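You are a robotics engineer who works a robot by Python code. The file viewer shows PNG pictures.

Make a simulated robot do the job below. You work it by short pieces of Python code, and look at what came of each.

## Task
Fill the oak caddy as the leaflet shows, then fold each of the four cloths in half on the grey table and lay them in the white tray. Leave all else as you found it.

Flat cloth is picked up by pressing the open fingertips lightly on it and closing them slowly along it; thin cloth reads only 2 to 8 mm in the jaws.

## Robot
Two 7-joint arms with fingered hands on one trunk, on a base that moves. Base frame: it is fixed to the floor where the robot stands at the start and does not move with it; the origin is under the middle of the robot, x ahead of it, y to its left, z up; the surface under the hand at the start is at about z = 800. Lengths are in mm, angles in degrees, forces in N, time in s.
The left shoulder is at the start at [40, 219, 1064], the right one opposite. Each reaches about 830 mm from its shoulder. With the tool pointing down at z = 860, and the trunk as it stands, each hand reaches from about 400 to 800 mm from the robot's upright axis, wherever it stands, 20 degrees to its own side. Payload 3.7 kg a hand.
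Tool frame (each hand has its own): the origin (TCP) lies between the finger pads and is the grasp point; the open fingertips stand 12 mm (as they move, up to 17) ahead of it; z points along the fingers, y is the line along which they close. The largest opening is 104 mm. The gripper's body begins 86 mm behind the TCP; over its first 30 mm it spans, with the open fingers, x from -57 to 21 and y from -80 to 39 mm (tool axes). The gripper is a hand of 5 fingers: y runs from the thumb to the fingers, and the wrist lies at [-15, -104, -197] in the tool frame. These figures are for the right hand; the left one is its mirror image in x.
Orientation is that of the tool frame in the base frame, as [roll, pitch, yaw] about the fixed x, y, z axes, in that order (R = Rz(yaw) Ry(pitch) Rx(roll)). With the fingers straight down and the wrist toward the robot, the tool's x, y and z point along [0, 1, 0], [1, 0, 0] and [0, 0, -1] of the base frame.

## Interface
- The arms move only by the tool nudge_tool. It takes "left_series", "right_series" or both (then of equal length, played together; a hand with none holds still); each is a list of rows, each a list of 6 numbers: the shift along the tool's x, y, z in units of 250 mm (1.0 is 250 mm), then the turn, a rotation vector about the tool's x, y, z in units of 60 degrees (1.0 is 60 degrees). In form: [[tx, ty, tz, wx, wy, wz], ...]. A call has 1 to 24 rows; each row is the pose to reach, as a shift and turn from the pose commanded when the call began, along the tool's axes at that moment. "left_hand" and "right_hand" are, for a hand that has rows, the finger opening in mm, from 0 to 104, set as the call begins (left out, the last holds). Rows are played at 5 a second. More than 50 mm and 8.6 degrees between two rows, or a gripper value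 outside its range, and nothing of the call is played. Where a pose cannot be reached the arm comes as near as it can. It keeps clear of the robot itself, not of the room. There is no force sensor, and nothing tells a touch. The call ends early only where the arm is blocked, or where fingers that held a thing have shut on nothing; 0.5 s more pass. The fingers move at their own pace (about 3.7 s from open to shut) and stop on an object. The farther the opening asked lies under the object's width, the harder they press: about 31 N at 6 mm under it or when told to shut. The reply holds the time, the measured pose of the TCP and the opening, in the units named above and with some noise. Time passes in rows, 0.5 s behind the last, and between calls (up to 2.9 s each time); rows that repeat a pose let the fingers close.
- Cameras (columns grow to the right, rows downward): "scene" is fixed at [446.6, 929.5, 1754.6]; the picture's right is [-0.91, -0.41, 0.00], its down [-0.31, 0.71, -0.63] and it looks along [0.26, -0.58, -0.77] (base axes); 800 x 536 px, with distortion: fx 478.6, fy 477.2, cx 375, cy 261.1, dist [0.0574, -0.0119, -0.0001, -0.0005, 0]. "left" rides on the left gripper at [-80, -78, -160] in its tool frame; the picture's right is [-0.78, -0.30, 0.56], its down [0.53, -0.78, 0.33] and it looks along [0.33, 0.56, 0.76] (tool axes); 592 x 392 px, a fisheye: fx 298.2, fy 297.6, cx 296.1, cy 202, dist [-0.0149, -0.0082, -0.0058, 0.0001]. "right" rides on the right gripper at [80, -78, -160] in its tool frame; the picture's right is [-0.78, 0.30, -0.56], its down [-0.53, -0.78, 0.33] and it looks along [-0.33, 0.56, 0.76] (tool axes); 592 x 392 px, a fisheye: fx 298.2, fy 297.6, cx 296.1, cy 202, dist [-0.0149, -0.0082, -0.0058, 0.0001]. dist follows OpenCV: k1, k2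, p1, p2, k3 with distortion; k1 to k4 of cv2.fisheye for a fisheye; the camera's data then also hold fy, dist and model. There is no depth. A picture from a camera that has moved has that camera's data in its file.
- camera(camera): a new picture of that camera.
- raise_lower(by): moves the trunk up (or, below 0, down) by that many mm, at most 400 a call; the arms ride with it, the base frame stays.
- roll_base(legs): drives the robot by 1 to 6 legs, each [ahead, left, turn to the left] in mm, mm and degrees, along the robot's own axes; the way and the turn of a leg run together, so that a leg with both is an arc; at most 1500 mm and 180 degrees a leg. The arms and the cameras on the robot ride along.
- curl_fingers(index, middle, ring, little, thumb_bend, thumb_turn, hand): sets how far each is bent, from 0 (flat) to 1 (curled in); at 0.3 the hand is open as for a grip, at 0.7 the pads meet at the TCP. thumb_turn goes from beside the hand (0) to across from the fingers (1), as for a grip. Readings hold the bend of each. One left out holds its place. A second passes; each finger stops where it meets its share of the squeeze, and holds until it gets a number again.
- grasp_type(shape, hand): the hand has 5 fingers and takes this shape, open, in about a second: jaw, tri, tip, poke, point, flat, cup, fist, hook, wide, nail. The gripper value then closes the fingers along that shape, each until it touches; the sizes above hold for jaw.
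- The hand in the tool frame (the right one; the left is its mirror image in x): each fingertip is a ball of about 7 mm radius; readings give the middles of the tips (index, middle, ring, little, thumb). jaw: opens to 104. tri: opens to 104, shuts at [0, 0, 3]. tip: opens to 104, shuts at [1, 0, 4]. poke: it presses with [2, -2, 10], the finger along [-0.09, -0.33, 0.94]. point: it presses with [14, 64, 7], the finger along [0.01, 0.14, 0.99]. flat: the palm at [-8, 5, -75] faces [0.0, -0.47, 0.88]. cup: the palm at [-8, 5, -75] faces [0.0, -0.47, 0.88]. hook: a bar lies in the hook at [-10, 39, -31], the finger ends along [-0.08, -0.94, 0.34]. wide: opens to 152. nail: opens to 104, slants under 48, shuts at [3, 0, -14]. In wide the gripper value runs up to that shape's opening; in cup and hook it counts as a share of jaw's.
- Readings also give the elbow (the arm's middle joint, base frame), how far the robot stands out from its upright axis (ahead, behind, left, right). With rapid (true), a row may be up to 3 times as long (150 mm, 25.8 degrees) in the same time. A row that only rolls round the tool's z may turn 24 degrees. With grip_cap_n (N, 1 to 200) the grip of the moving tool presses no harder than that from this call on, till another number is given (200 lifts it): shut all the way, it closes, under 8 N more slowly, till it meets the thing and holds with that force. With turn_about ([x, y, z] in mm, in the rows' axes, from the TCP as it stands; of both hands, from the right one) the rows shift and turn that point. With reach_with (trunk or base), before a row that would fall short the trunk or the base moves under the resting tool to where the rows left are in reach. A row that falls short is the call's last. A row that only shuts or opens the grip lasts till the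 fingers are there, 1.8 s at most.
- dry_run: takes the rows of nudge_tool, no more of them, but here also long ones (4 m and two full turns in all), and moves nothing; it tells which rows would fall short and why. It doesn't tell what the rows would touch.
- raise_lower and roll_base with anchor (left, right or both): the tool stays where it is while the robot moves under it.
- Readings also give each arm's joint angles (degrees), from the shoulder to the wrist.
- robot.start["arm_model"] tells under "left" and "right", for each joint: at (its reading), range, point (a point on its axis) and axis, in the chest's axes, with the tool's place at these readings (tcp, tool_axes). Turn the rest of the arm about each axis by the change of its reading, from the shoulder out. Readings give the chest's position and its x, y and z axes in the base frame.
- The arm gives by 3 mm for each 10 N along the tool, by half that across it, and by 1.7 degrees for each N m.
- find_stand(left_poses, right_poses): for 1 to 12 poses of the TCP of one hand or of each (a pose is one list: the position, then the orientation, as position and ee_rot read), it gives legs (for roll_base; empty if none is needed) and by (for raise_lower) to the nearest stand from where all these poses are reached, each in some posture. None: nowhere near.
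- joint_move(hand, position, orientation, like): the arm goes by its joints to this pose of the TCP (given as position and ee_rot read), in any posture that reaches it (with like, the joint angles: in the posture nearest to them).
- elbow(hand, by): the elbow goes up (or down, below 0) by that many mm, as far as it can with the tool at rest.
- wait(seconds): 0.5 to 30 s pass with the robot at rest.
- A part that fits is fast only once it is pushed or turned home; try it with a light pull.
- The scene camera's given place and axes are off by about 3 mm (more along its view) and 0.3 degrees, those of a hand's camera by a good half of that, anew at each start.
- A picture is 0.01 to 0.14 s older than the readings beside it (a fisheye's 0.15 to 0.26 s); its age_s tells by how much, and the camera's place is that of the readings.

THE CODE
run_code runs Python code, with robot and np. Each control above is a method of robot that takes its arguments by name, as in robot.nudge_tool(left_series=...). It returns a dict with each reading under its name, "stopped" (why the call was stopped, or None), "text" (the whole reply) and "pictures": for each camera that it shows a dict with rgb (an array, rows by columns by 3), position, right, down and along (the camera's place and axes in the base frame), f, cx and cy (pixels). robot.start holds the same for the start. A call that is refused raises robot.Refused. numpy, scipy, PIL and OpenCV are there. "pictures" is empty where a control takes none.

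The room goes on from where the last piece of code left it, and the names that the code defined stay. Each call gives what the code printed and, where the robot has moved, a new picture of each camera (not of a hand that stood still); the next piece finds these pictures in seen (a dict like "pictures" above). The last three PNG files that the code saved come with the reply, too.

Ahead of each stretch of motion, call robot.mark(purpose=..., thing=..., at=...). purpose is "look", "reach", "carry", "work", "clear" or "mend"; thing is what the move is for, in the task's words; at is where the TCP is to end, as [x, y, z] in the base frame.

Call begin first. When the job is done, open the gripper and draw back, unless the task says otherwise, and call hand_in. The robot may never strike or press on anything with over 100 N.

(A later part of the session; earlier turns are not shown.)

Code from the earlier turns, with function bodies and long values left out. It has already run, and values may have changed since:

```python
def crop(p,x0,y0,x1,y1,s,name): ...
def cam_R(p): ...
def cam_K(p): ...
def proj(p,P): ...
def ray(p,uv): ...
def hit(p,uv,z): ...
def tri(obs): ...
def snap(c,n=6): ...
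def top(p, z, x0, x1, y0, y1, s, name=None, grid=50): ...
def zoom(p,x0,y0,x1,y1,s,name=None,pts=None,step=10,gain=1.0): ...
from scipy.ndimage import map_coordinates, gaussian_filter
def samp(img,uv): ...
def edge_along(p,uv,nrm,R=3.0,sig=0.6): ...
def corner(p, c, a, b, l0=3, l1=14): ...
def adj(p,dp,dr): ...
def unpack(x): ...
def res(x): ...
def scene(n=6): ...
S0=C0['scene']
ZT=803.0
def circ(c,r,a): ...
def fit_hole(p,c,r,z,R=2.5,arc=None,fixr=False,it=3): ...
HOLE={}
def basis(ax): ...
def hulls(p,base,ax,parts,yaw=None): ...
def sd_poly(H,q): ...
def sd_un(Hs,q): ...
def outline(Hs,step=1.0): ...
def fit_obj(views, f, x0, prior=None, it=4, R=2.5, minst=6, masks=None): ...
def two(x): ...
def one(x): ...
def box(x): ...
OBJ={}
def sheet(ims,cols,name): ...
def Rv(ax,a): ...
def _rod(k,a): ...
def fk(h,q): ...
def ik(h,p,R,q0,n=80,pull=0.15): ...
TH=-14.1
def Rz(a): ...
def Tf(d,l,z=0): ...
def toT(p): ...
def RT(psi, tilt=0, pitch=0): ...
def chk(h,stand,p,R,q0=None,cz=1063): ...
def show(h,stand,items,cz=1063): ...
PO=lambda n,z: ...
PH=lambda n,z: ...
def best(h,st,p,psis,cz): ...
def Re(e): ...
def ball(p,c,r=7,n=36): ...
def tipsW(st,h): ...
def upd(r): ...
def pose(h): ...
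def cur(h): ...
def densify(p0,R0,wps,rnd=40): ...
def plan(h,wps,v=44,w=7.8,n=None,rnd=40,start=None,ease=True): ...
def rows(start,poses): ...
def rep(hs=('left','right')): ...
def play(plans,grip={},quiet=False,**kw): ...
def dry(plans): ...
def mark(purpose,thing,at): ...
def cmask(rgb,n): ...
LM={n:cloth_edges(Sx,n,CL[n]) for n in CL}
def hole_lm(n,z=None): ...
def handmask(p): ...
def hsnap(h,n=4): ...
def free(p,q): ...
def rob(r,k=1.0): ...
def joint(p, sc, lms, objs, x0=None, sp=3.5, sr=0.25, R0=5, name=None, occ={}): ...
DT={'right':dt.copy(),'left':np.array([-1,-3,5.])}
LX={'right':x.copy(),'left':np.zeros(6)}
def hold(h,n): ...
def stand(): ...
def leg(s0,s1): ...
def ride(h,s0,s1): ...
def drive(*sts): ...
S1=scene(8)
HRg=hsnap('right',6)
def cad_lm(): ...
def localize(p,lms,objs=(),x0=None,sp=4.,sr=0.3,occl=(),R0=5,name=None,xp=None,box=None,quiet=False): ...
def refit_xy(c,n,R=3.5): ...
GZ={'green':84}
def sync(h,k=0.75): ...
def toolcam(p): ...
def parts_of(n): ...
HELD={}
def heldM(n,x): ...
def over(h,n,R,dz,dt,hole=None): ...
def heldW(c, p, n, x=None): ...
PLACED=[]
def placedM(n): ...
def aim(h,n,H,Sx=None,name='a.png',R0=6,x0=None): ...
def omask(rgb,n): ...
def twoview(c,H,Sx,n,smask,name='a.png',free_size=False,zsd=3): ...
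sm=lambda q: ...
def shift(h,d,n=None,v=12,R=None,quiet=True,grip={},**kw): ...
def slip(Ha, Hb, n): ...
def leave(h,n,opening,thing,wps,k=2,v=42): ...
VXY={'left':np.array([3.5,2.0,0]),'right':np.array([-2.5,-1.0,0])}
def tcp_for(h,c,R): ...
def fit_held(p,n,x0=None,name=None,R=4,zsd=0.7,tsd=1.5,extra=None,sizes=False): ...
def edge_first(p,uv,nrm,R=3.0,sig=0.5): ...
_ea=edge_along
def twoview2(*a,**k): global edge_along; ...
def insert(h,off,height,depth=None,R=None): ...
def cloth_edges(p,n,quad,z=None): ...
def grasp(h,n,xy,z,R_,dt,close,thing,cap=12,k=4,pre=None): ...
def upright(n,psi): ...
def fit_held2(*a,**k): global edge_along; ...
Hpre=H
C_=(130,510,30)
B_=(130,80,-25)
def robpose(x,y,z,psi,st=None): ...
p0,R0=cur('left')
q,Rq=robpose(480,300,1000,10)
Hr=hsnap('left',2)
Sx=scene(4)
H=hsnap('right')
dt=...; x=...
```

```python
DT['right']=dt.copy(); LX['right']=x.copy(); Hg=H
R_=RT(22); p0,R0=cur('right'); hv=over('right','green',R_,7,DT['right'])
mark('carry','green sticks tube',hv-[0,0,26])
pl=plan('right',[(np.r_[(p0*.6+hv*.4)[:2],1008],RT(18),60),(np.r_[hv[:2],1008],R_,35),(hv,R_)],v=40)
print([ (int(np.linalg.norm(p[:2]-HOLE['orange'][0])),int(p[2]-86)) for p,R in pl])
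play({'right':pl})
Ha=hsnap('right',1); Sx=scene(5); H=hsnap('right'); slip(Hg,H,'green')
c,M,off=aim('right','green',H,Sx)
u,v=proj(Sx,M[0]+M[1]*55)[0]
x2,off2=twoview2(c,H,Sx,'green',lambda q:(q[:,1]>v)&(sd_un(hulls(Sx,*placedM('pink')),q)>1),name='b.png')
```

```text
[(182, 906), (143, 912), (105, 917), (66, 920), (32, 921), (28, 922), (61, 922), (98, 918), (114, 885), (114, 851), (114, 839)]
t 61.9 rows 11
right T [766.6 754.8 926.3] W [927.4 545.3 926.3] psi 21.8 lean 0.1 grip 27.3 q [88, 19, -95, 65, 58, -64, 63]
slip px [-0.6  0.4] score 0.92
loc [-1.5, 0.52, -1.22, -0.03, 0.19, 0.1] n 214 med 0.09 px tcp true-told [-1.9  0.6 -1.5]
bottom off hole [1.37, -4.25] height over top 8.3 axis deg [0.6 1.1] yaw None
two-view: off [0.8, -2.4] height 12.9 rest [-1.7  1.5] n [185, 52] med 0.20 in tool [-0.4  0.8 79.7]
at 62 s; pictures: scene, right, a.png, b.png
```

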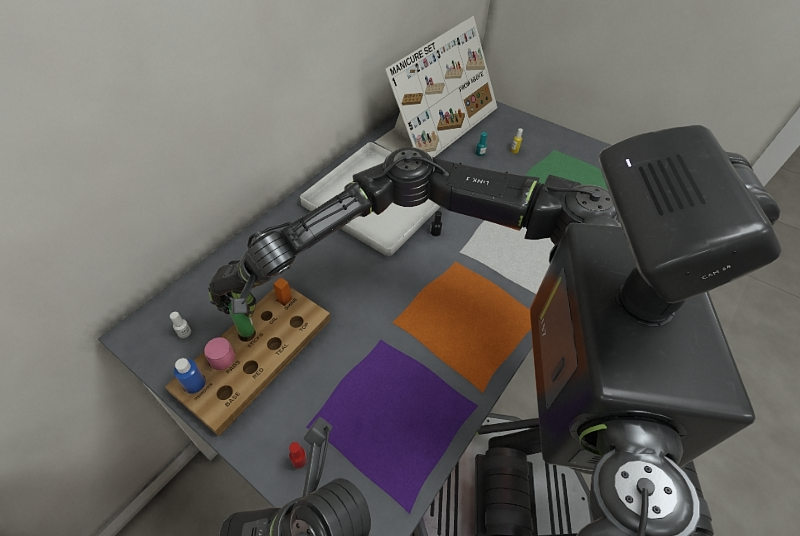

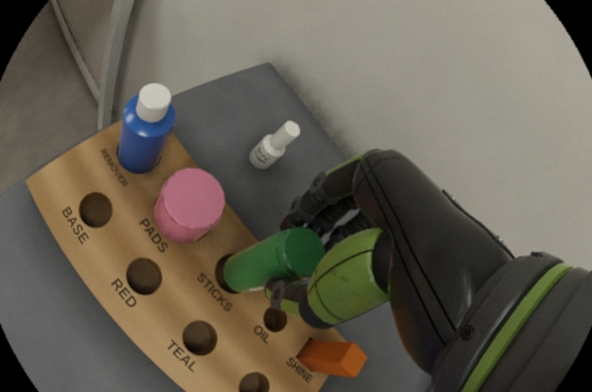

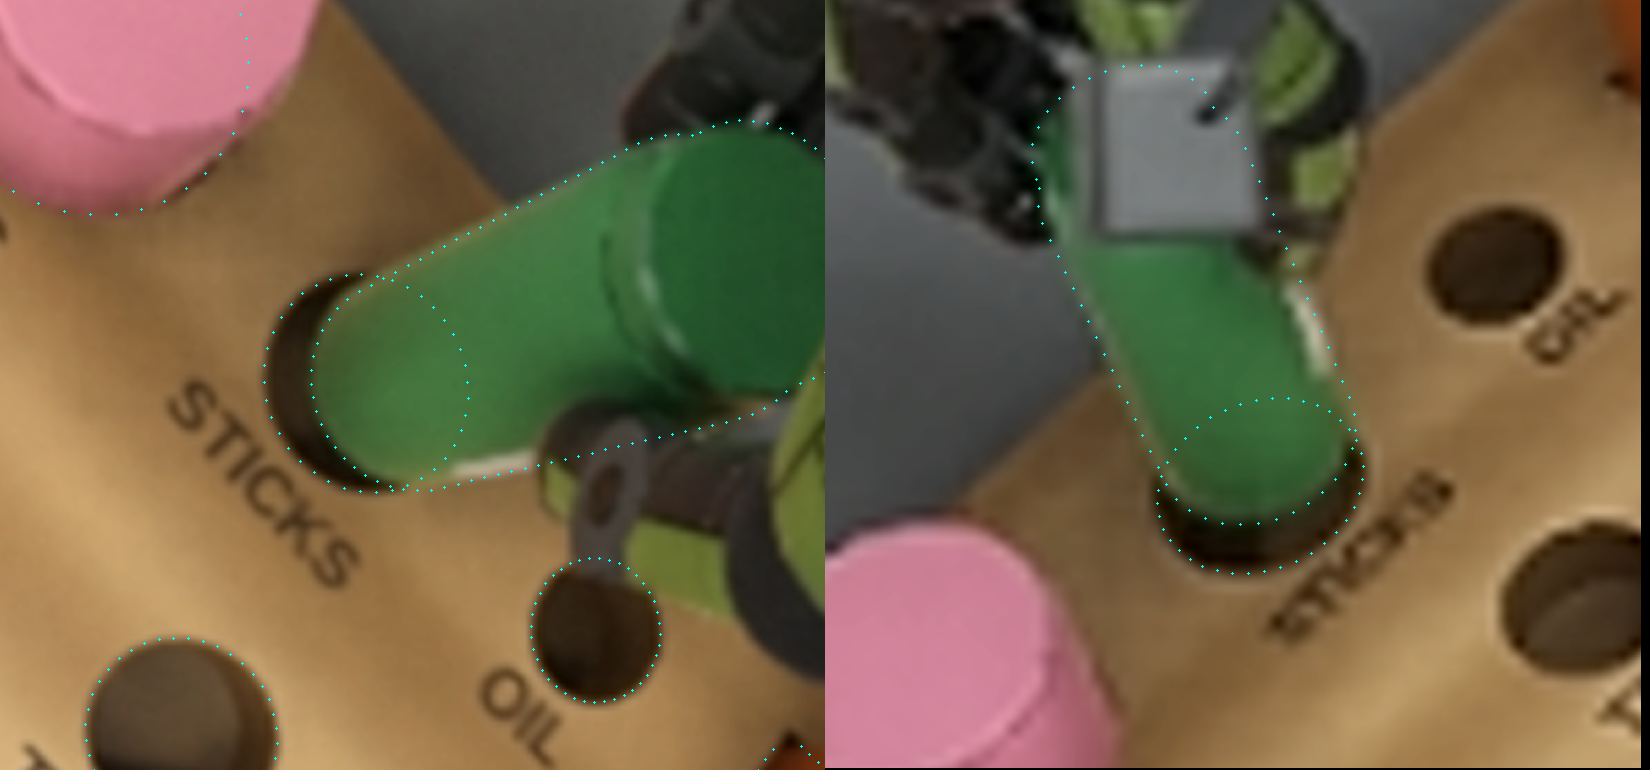

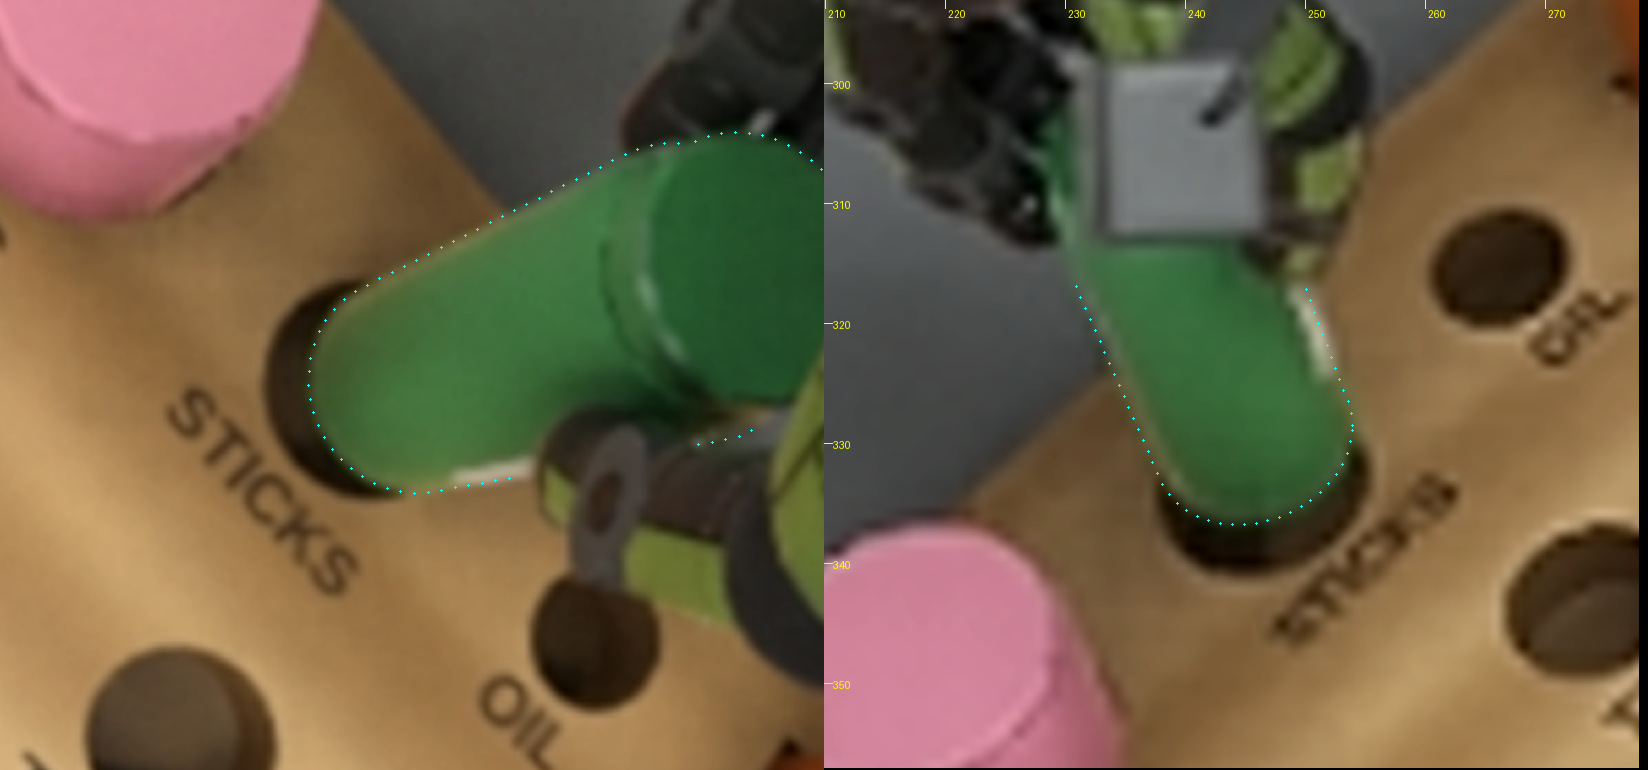

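```python
HELD['green']=fit_held2(H,'green',R=2.5,tsd=2,zsd=.5)
c,M,off=aim('right','green',H,Sx,R0=3)
HL=hsnap('left',8); HL['mask'][:120,440:575]=0
cl,xl,dtl=localize(HL,['caddy','purple']+['h_'+k for k in HOLE if k not in PLACED],['red'],x0=[2,-2,6,0,0,.3],occl=[M]+[placedM(k) for k in PLACED],R0=7,sp=6,sr=.5)
pts=np.r_[outline(hulls(cl,*M),1.5)[0],np.concatenate([proj(cl,LM['h_'+k][0]) for k in('green','red','teal')])]
zoom(HL,500,0,592,100,10,'b.png',pts=pts,gain=1.5)
```

```text
held green [-1.42, 2.03, 84.43, 0.61, -0.33] at tcp [-0.5  1.5] med 0.07 n 187
loc [-1.51, 0.53, -1.22, -0.03, 0.19, 0.11] n 214 med 0.09 px tcp true-told [-1.9  0.6 -1.5]
bottom off hole [2.17, -3.26] height over top 8.2 axis deg [-0.3  0.7] yaw None
loc [0.19, -5.37, 7.57, -0.22, -0.23, 0.29] n 232 med 0.16 px tcp true-told [ 0.3 -5.8  7.3]
at 62 s; pictures: a.png, b.png
```

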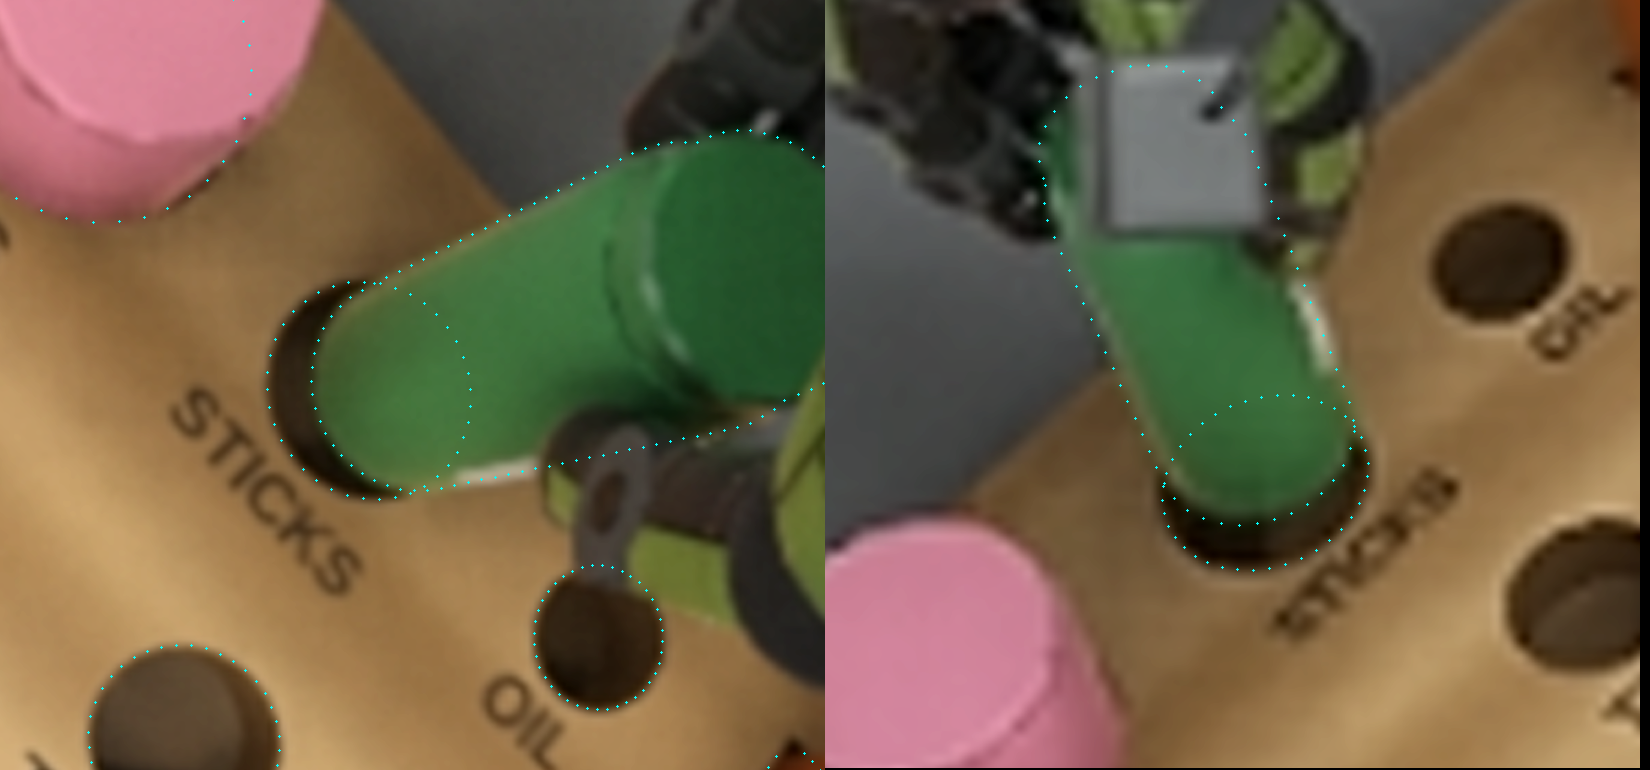

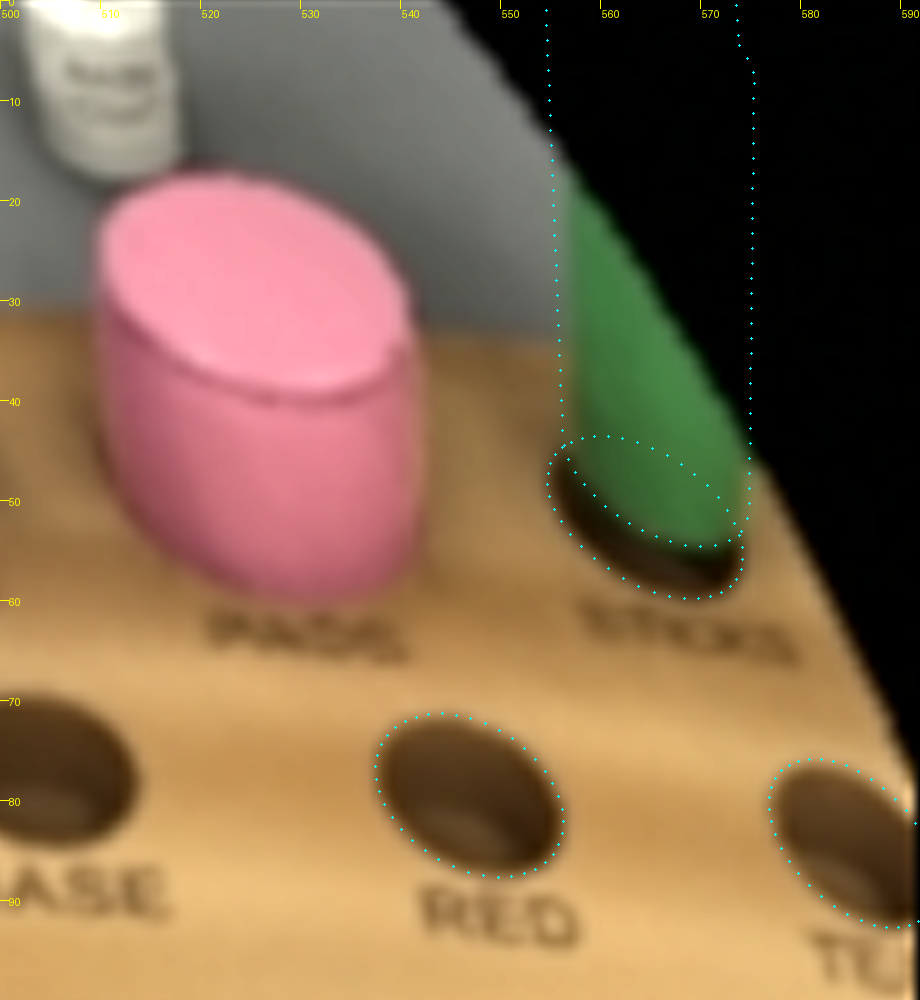

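```python
Hpre=H
insert('right',[2.1,-3.25],8.2,19)
Ha=hsnap('right',1); Sx=scene(3); H=hsnap('right')
c,M,off=aim('right','green',H,Sx,R0=3); slip(Hpre,H,'green')
```

```text
t 63.5 rows 7
right T [763.9 757.7 899.3] W [925.5 548.8 899.3] psi 21.8 lean 0.1 grip 27.3 q [85, 18, -96, 64, 56, -62, 64]
loc [-1.56, -0.89, 1.25, -0.06, 0.19, 0.06] n 174 med 0.13 px tcp true-told [-2. -1.  1.]
bottom off hole [0.28, -1.39] height over top -16.1 axis deg [-0.3  0.8] yaw None
slip px [ 0.2 -0.2] score 0.99
at 63 s; pictures: scene, right, a.png
```

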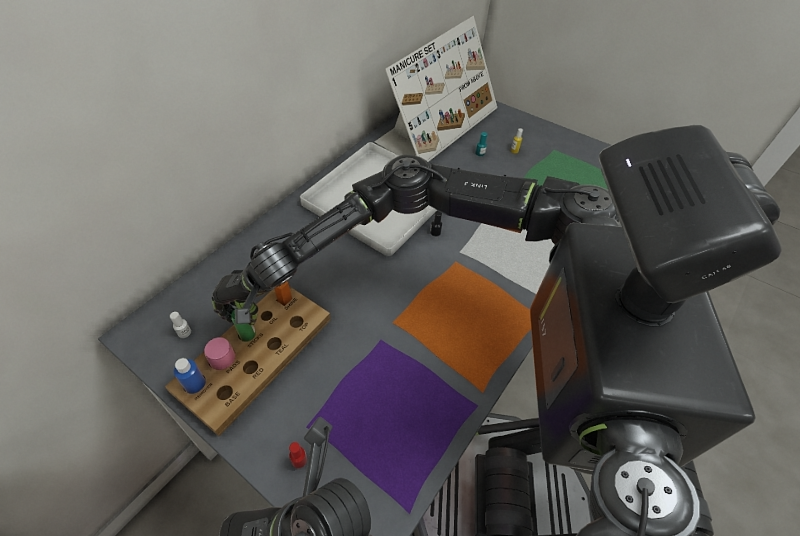

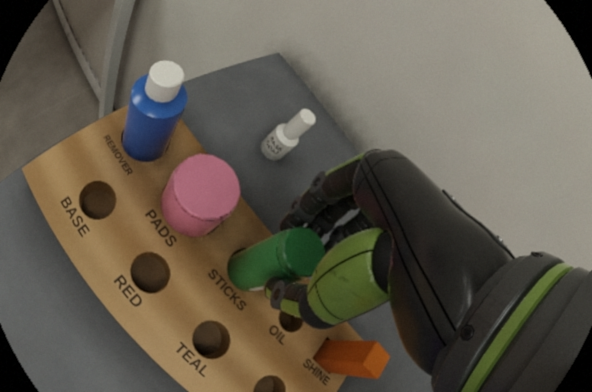

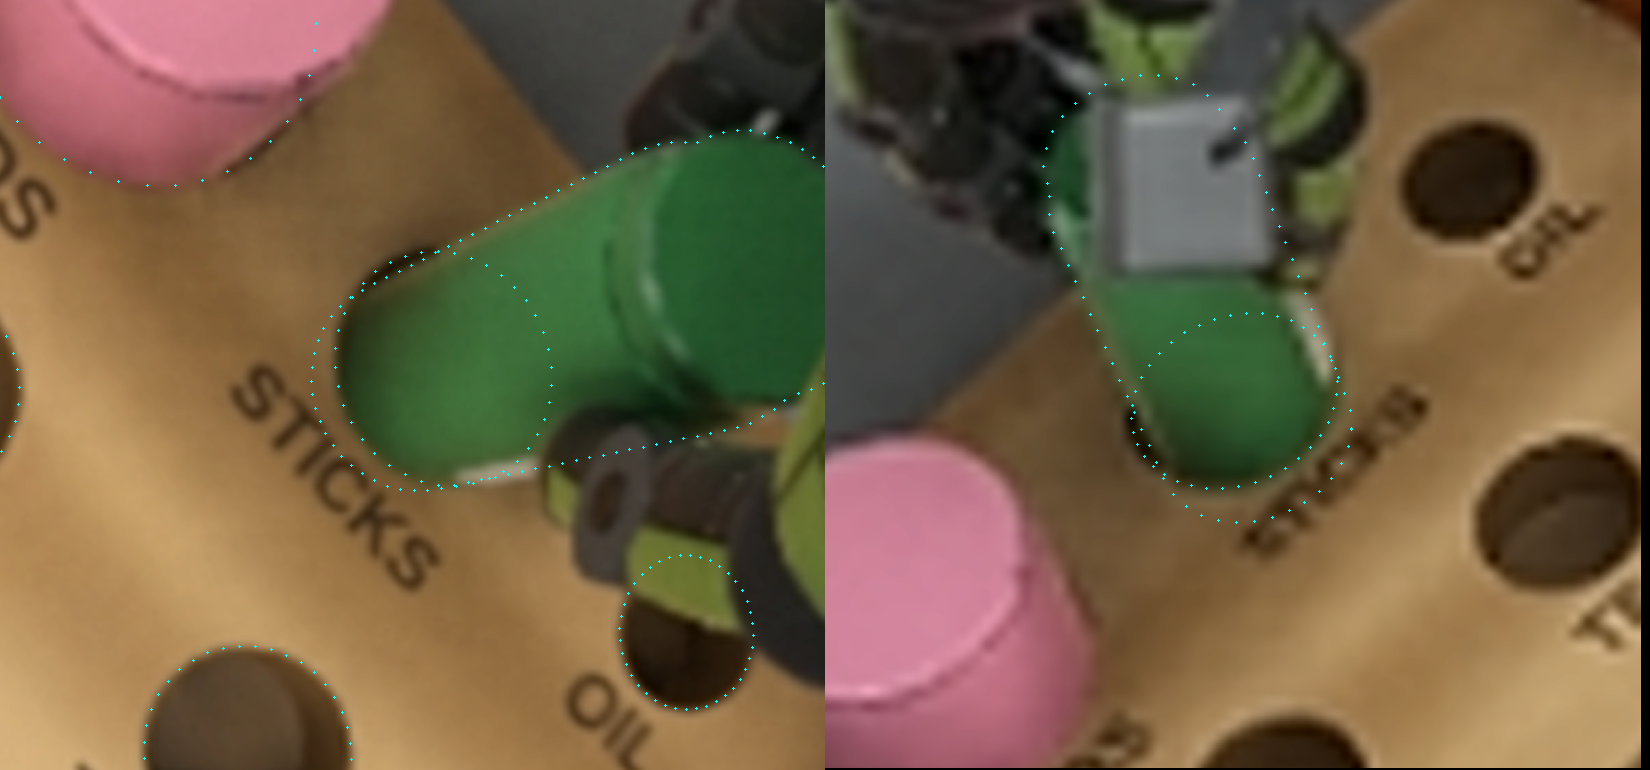

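```python
PLACED.append('green')
p0,R0=cur('right'); q,Rq=robpose(605,-10,985,5)
mark('clear','green sticks tube',q)
play({'right':[(p0+[0,0.5,-2.5],R0)]*2},{'right':46},quiet=True)
play({'right':plan('right',[(p0+[0,0,70],R0,30),(q,Rq)],v=40)})
Sx=scene(3); zoom(Sx,150,250,350,440,5,'b.png',gain=1.3)
mark('reach','teal polish bottle',ride('right',stand(),B_))
s0=stand(); r=drive((118,(s0[1]+B_[1])/2,(s0[2]+B_[2])/2),B_)
Ha=hsnap('right',1); Sx=scene(3); H=hsnap('right')
OBJ['teal'][2:]=[14.5,32.5,9,72]
c,x,dt=localize(H,['white','green'],['teal'],x0=[0,3,-2,0,.2,0],R0=9,name='a.png',sp=6,sr=.4)
```

```text
t 66.0 rows 6
right T [660.1 803.  985.5] W [835.8 618.  985.5] psi 34.5 lean 0.3 grip 46.2 q [94, 17, -93, 80, 61, -71, 65]
t 69.7 stopped None stand [133.4  84.7 -24.7] chest [152.8, 44.9, 1168.0]
left T [696.8 151.5 998.5] W [712.7 -22.8 998.5] psi -14.6 lean 0.1 grip 40.2 q [73, 67, -64, 119, 57, -83, 59]
right T [ 677.1 -184.   985.5] W [ 611.9 -343.4  985.5] psi -20.0 lean 0.2 grip 46.2 q [94, 17, -93, 80, 61, -71, 65]
loc [-0.66, 3.7, 1.77, 0.14, 0.06, 0.01] n 0 med 0.00 px tcp true-told [-0.8  4.1  1.5]
at 70 s; pictures: scene, right, left, b.png, a.png
```

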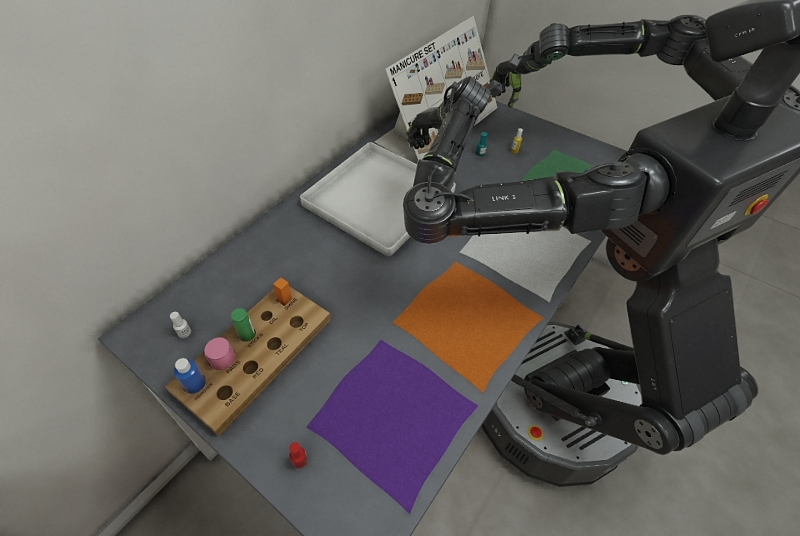

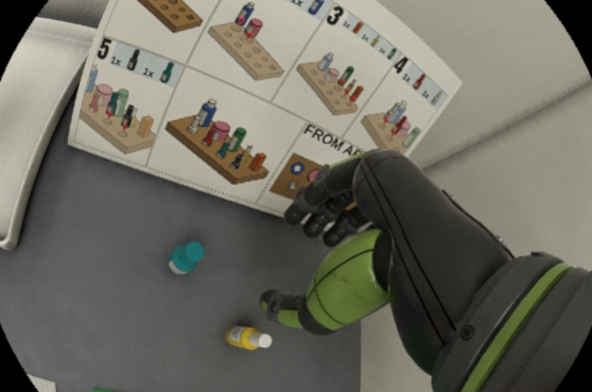

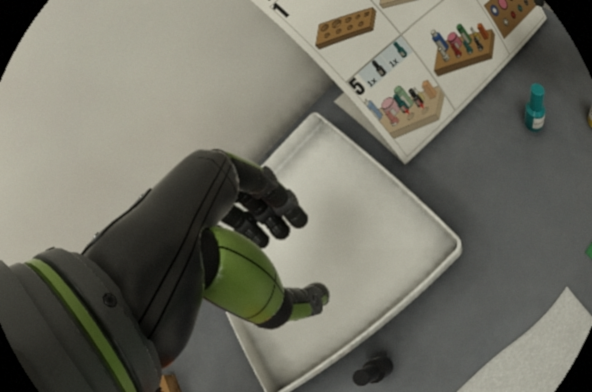

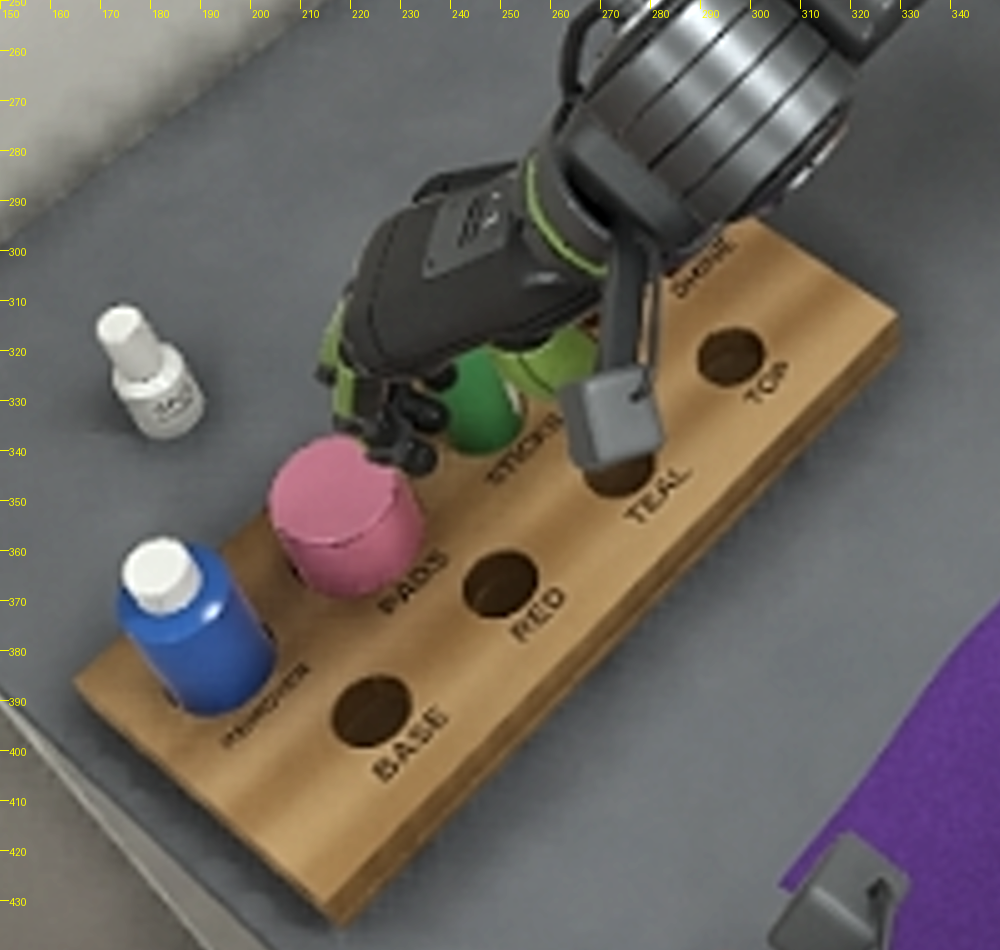

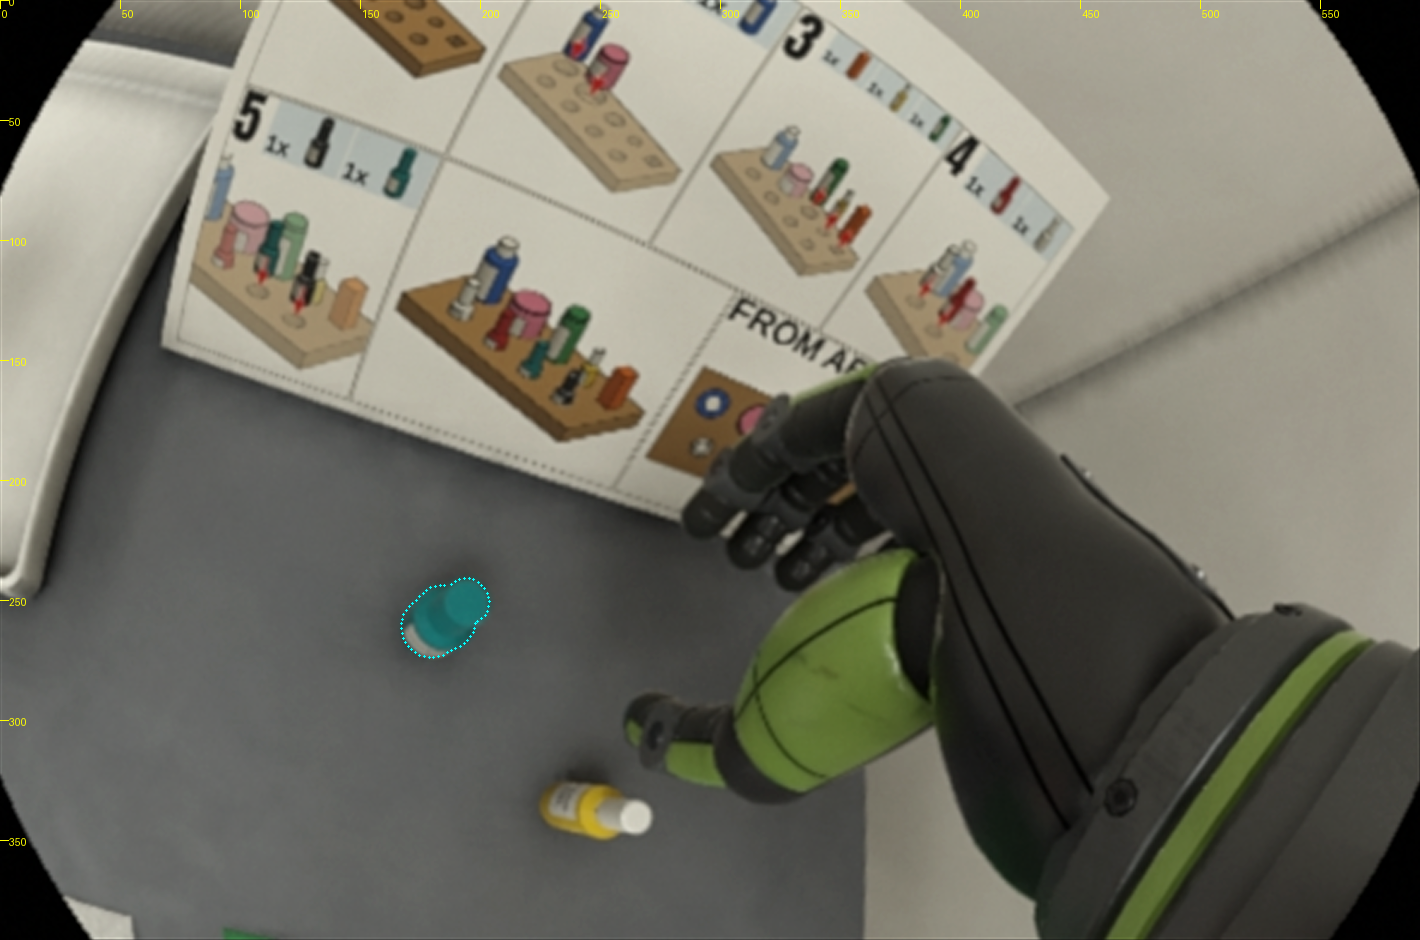

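```python
VXY['right']=np.array([-1.5,1.0,0])
DT['right']=np.array([-0.8,4.0,0]); R_=RT(-12); g=tcp_for('right',PO('teal',63),R_)-DT['right']
mark('reach','teal polish bottle',g)
play({'right':plan('right',[(g+[0,0,75],R_,25),(g+[0,0,33],R_)],v=36)},{'right':40}); sync('right')
Ha=hsnap('right',1); Sx=scene(3); H=hsnap('right')
c,x,dt=localize(H,['white','green'],['teal','yellow'],x0=[-.7,3.7,0,.1,.1,0],xp=[-.7,3.7,-1,.1,.1,0],R0=5,name='a.png',sp=3,sr=.2)
xy=refit_xy(c,'teal'); xy2=refit_xy(c,'yellow')
```

```text
t 71.2 rows 5
right T [ 697.9 -146.5  898.8] W [ 641.2 -312.1  898.8] psi -12.2 lean 0.1 grip 38.4 q [86, 11, -97, 73, 56, -60, 61]
loc [-0.92, 7.04, 3.52, 0.13, 0.11, -0.06] n 0 med 0.00 px tcp true-told [-1.3  7.4  3.2]
teal xy [ 639.5 -310.1] was [ 639.9 -310.3] med 0.46 163
yellow xy [ 541.3 -364. ] was [ 539.8 -366.9] med 0.38 167
at 71 s; pictures: scene, right, a.png
```

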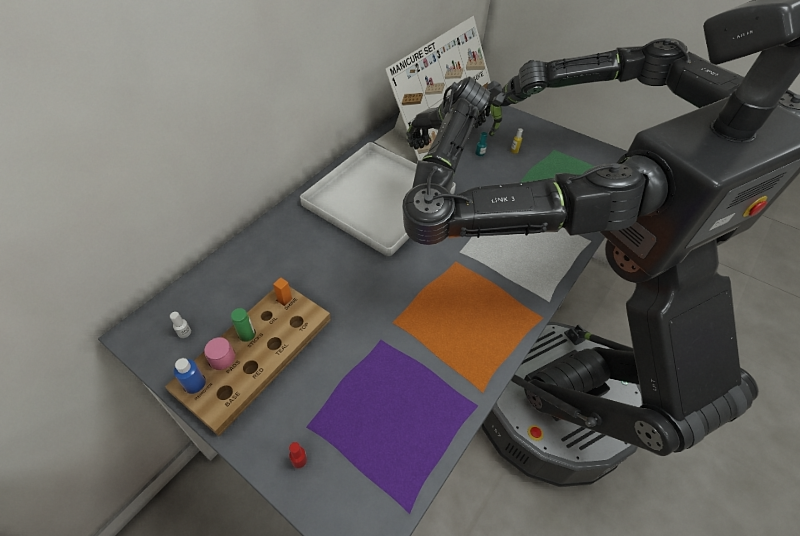

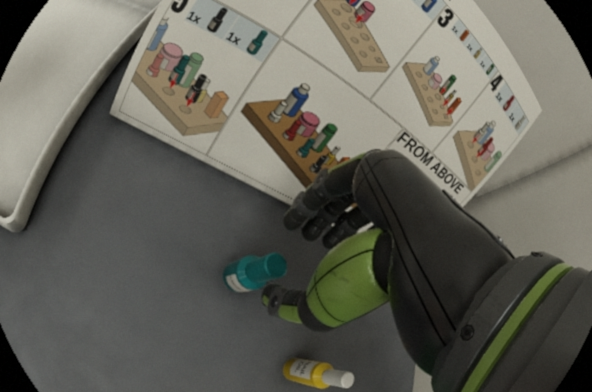

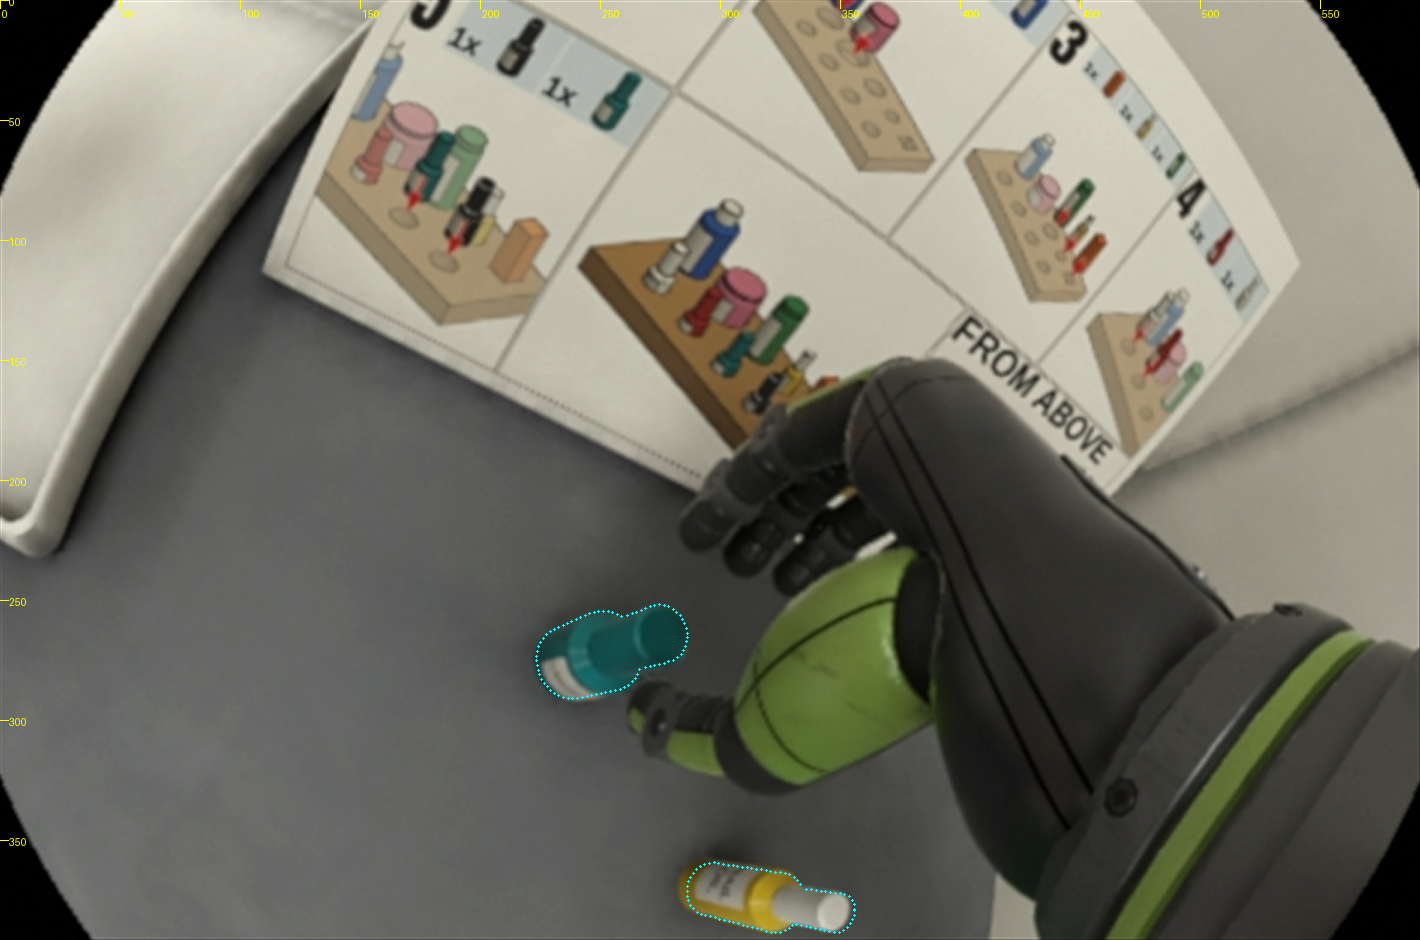

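```python
def line_lm(p,a,b,z,n=25,R=2.5):
    A,B=hit(p,a,z),hit(p,b,z); W=A+np.linspace(.06,.94,n)[:,None]*(B-A); uv=proj(p,W); d=np.array(b,float)-a; d/=np.linalg.norm(d)
    e,st,o=edge_along(p,uv,np.tile([-d[1],d[0]],(n,1)),R=R); W=hit(p,e,z); m=W.mean(0); v=np.linalg.svd(W-m)[2][0]
    W2=m+((W-m)@v)[:,None]*v; print('line rms %.2f'%np.linalg.norm(W-W2,axis=1).std(),toT(W2[0]),toT(W2[-1])); return W2,np.tile(v,(n,1))
LM['leaf']=line_lm(S1,(421,165.5),(497,107),ZT+1)
HRt=H
c,x,dt,out=joint(H,S1,['leaf'],['teal','yellow'],x0=[-.9,5,0,.1,.1,0],name='a.png',R0=4)
```

```text
line rms 0.14 [800.5  -5.3 804. ] [ 775.9 -370.5  804. ]
loc [-0.02, 1.85, -2.48, 0.12, 0.12, 0.05] tcp true-told [-0.3  2.2 -2.8] sd [1.  1.8 1.5]
  teal [ 640.3 -314.8   14.4   29.1    8.8   67.2]
  yellow [ 544.6 -364.8   11.9   47.4    7.    77.2]
at 71 s; pictures: a.png
```

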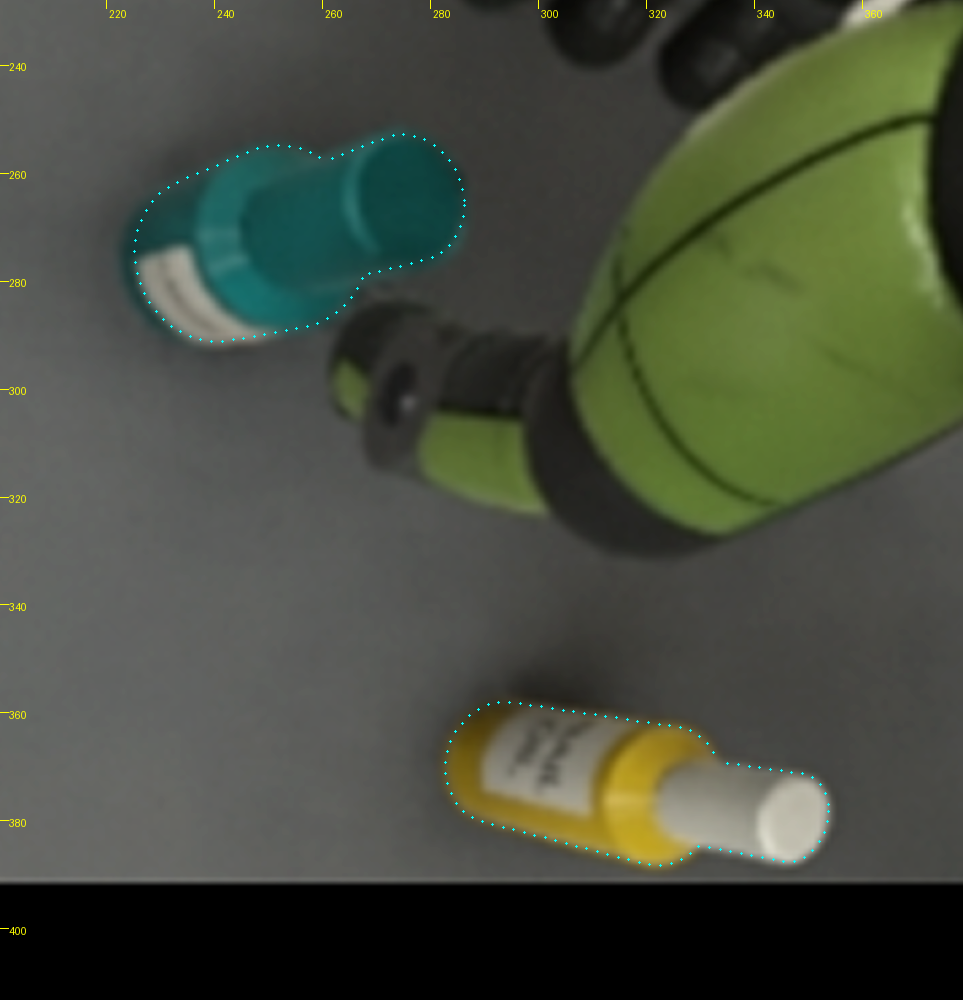

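```python
def feat(rgb,n):
    f=rgb.astype(float); R,G,B=f[...,0],f[...,1],f[...,2]; L=f.mean(2)
    return {'teal':G-R,'yellow':(R+G)/2-B,'red':R-G,'black':-L,'white':L,'green':G-R}[n]
def make_edge(n,whitecap=False):
    def ef(p,uv,nrm,R=3.0,sig=0.6):
        F=gaussian_filter(feat(p['rgb'],n),sig); L=gaussian_filter(p['rgb'].astype(float).min(2),sig)
        t=np.arange(-R-0.5,R+0.51,0.125); q=(uv[:,None,:]+t[None,:,None]*nrm[:,None,:]).reshape(-1,2)
        sm=lambda I:map_coordinates(I,[q[:,1],q[:,0]],order=1,mode='nearest').reshape(len(uv),-1)
        pr=sm(F); g=pr[:,:-8]-pr[:,8:]
        if whitecap:
            pl=sm(L); gl=pl[:,:-8]-pl[:,8:]; use=(pr.max(1)<32)[:,None]; g=np.where(use,gl,g)
        tt=t[4:-4]; out=[];st=[]
        for gi in g:
            k=np.argmax(gi); w=np.clip(gi-0.6*gi[k],0,None)*(abs(tt-tt[k])<1.6)
            out.append((w*tt).sum()/(w.sum()+1e-9)); st.append(gi[k]*1.6 if 0<k<len(gi)-1 else 0)
        out=np.array(out); return uv+out[:,None]*nrm,np.array(st),out
    return ef
def withedge(n,fn,*a,**k):
    global edge_along
    edge_along=make_edge(n,n=='yellow')
    try: return fn(*a,**k)
    finally: edge_along=_ea
# teal: from the scene pictures alone, then its place in the told frame for a few table heights
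for Sv in(S0,S1,Sx): print(withedge('teal',fit_obj,[Sv],two,[640,-311,14.5,32,9,72])[0])
for Sv in(S1,Sx): print(withedge('yellow',fit_obj,[Sv],two,[543,-366,12,47,7,77])[0])
for dz in(-3,-1,1):
    cz=adj(H,[0,0,dz],[.1,.1,0]); xx,E,m=withedge('teal',fit_obj,[cz],two,[640,-314,14.5,32,9,72],masks=[lambda q:free(H,q)],R=3.5); 
    yy,E2,m2=withedge('yellow',fit_obj,[cz],two,[544,-368,12,47,7,77],masks=[lambda q:free(H,q)],R=3.5); print(dz,xx,'%.2f'%m,yy,'%.2f'%m2,'apart %.1f'%np.linalg.norm(xx[:2]-yy[:2]))
zoom(H,210,235,370,392,6,'a.png',pts=np.r_[outline(hulls(cz,*two(xx)),2)[0],outline(hulls(cz,*two(yy)),2)[0]],gain=1.4)
```

```text
[ 639.2 -309.    13.4   33.9    8.5   73.3]
[ 639.3 -309.    13.4   34.3    8.5   73.2]
[ 639.4 -309.    13.5   34.1    8.6   71.7]
[ 544.3 -364.4   11.4   45.4    6.4   78.5]
[ 544.3 -364.6   11.4   44.8    6.1   78.5]
-3 [ 639.1 -313.    13.8   36.6    9.2   71.8] 0.10 [ 544.7 -366.2   11.7   48.1    7.1   77. ] 0.11 apart 108.4
-1 [ 639.4 -313.9   13.9   36.9    9.2   72.4] 0.10 [ 544.2 -367.5   11.8   48.5    7.1   77.6] 0.11 apart 109.2
1 [ 639.6 -314.7   14.    37.2    9.3   73. ] 0.10 [ 543.7 -368.8   11.9   48.9    7.2   78.2] 0.11 apart 110.1
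at 71 s; pictures: a.png
```

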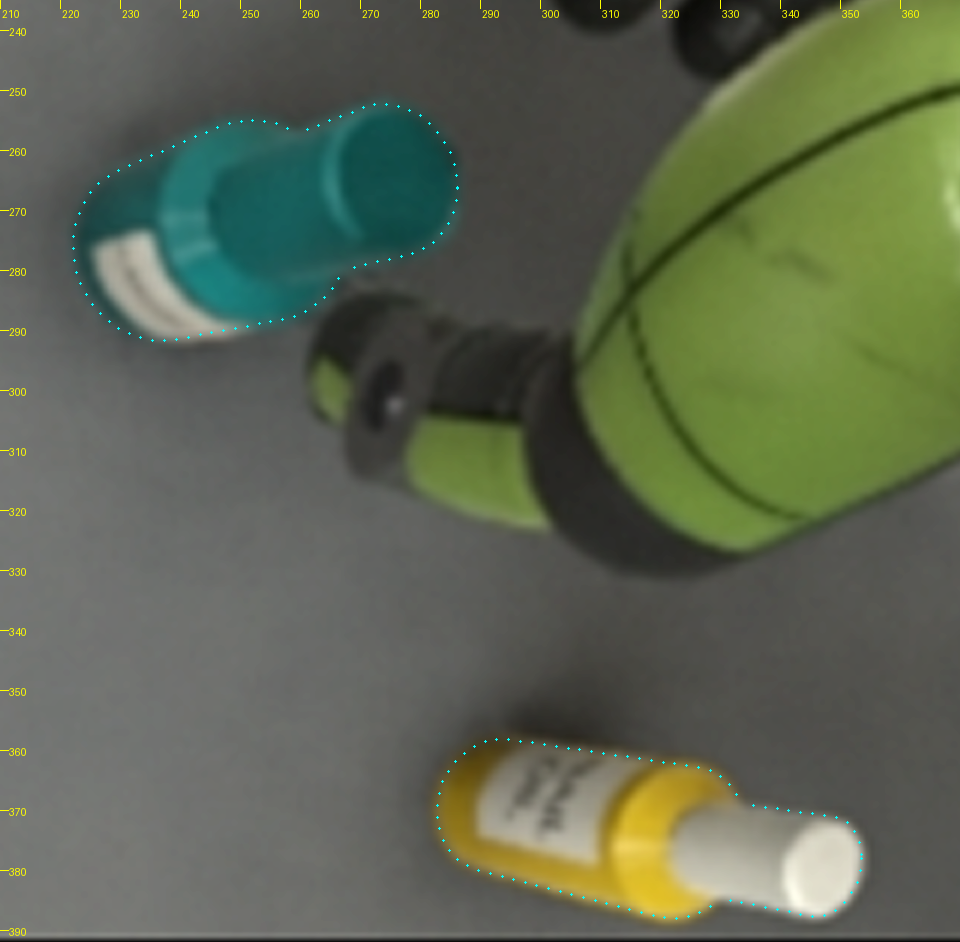

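```python
OBJ['teal']=np.array([639.3,-309,14.2,36.5,9.2,72.8]); OBJ['yellow']=np.array([544.3,-364.5,11.9,48.5,7.1,78.])
dt=np.array([-0.4,5.6,0.3]); DT['right']=dt.copy()
grasp('right','teal',OBJ['teal'][:2],63,R_,dt,6,'teal polish bottle')
Ha=hsnap('right',1); H=hsnap('right'); Sx=scene(3)
HELD['teal']=withedge('teal',fit_held,H,'teal',x0=[-1.5,1,63,0,0],name='a.png',tsd=3)
```

```text
t 73.7 rows 4
right T [ 695.9 -147.4  866.1] W [ 639.  -312.5  866.1] psi -11.7 lean 0.2 grip 11.7 q [82, 11, -98, 72, 53, -58, 62]
[[5.8, 13.3, 4.7], [-12.0, 13.4, 3.7], [-26.3, 7.8, 0.2], [-41.5, 10.3, -12.3], [0.0, -13.4, 1.7]]
held teal [-2.82, 0.2, 62.75, 0.24, 3.04] at tcp [-2.6  3.5] med 0.10 n 150
at 74 s; pictures: scene, right, a.png
```

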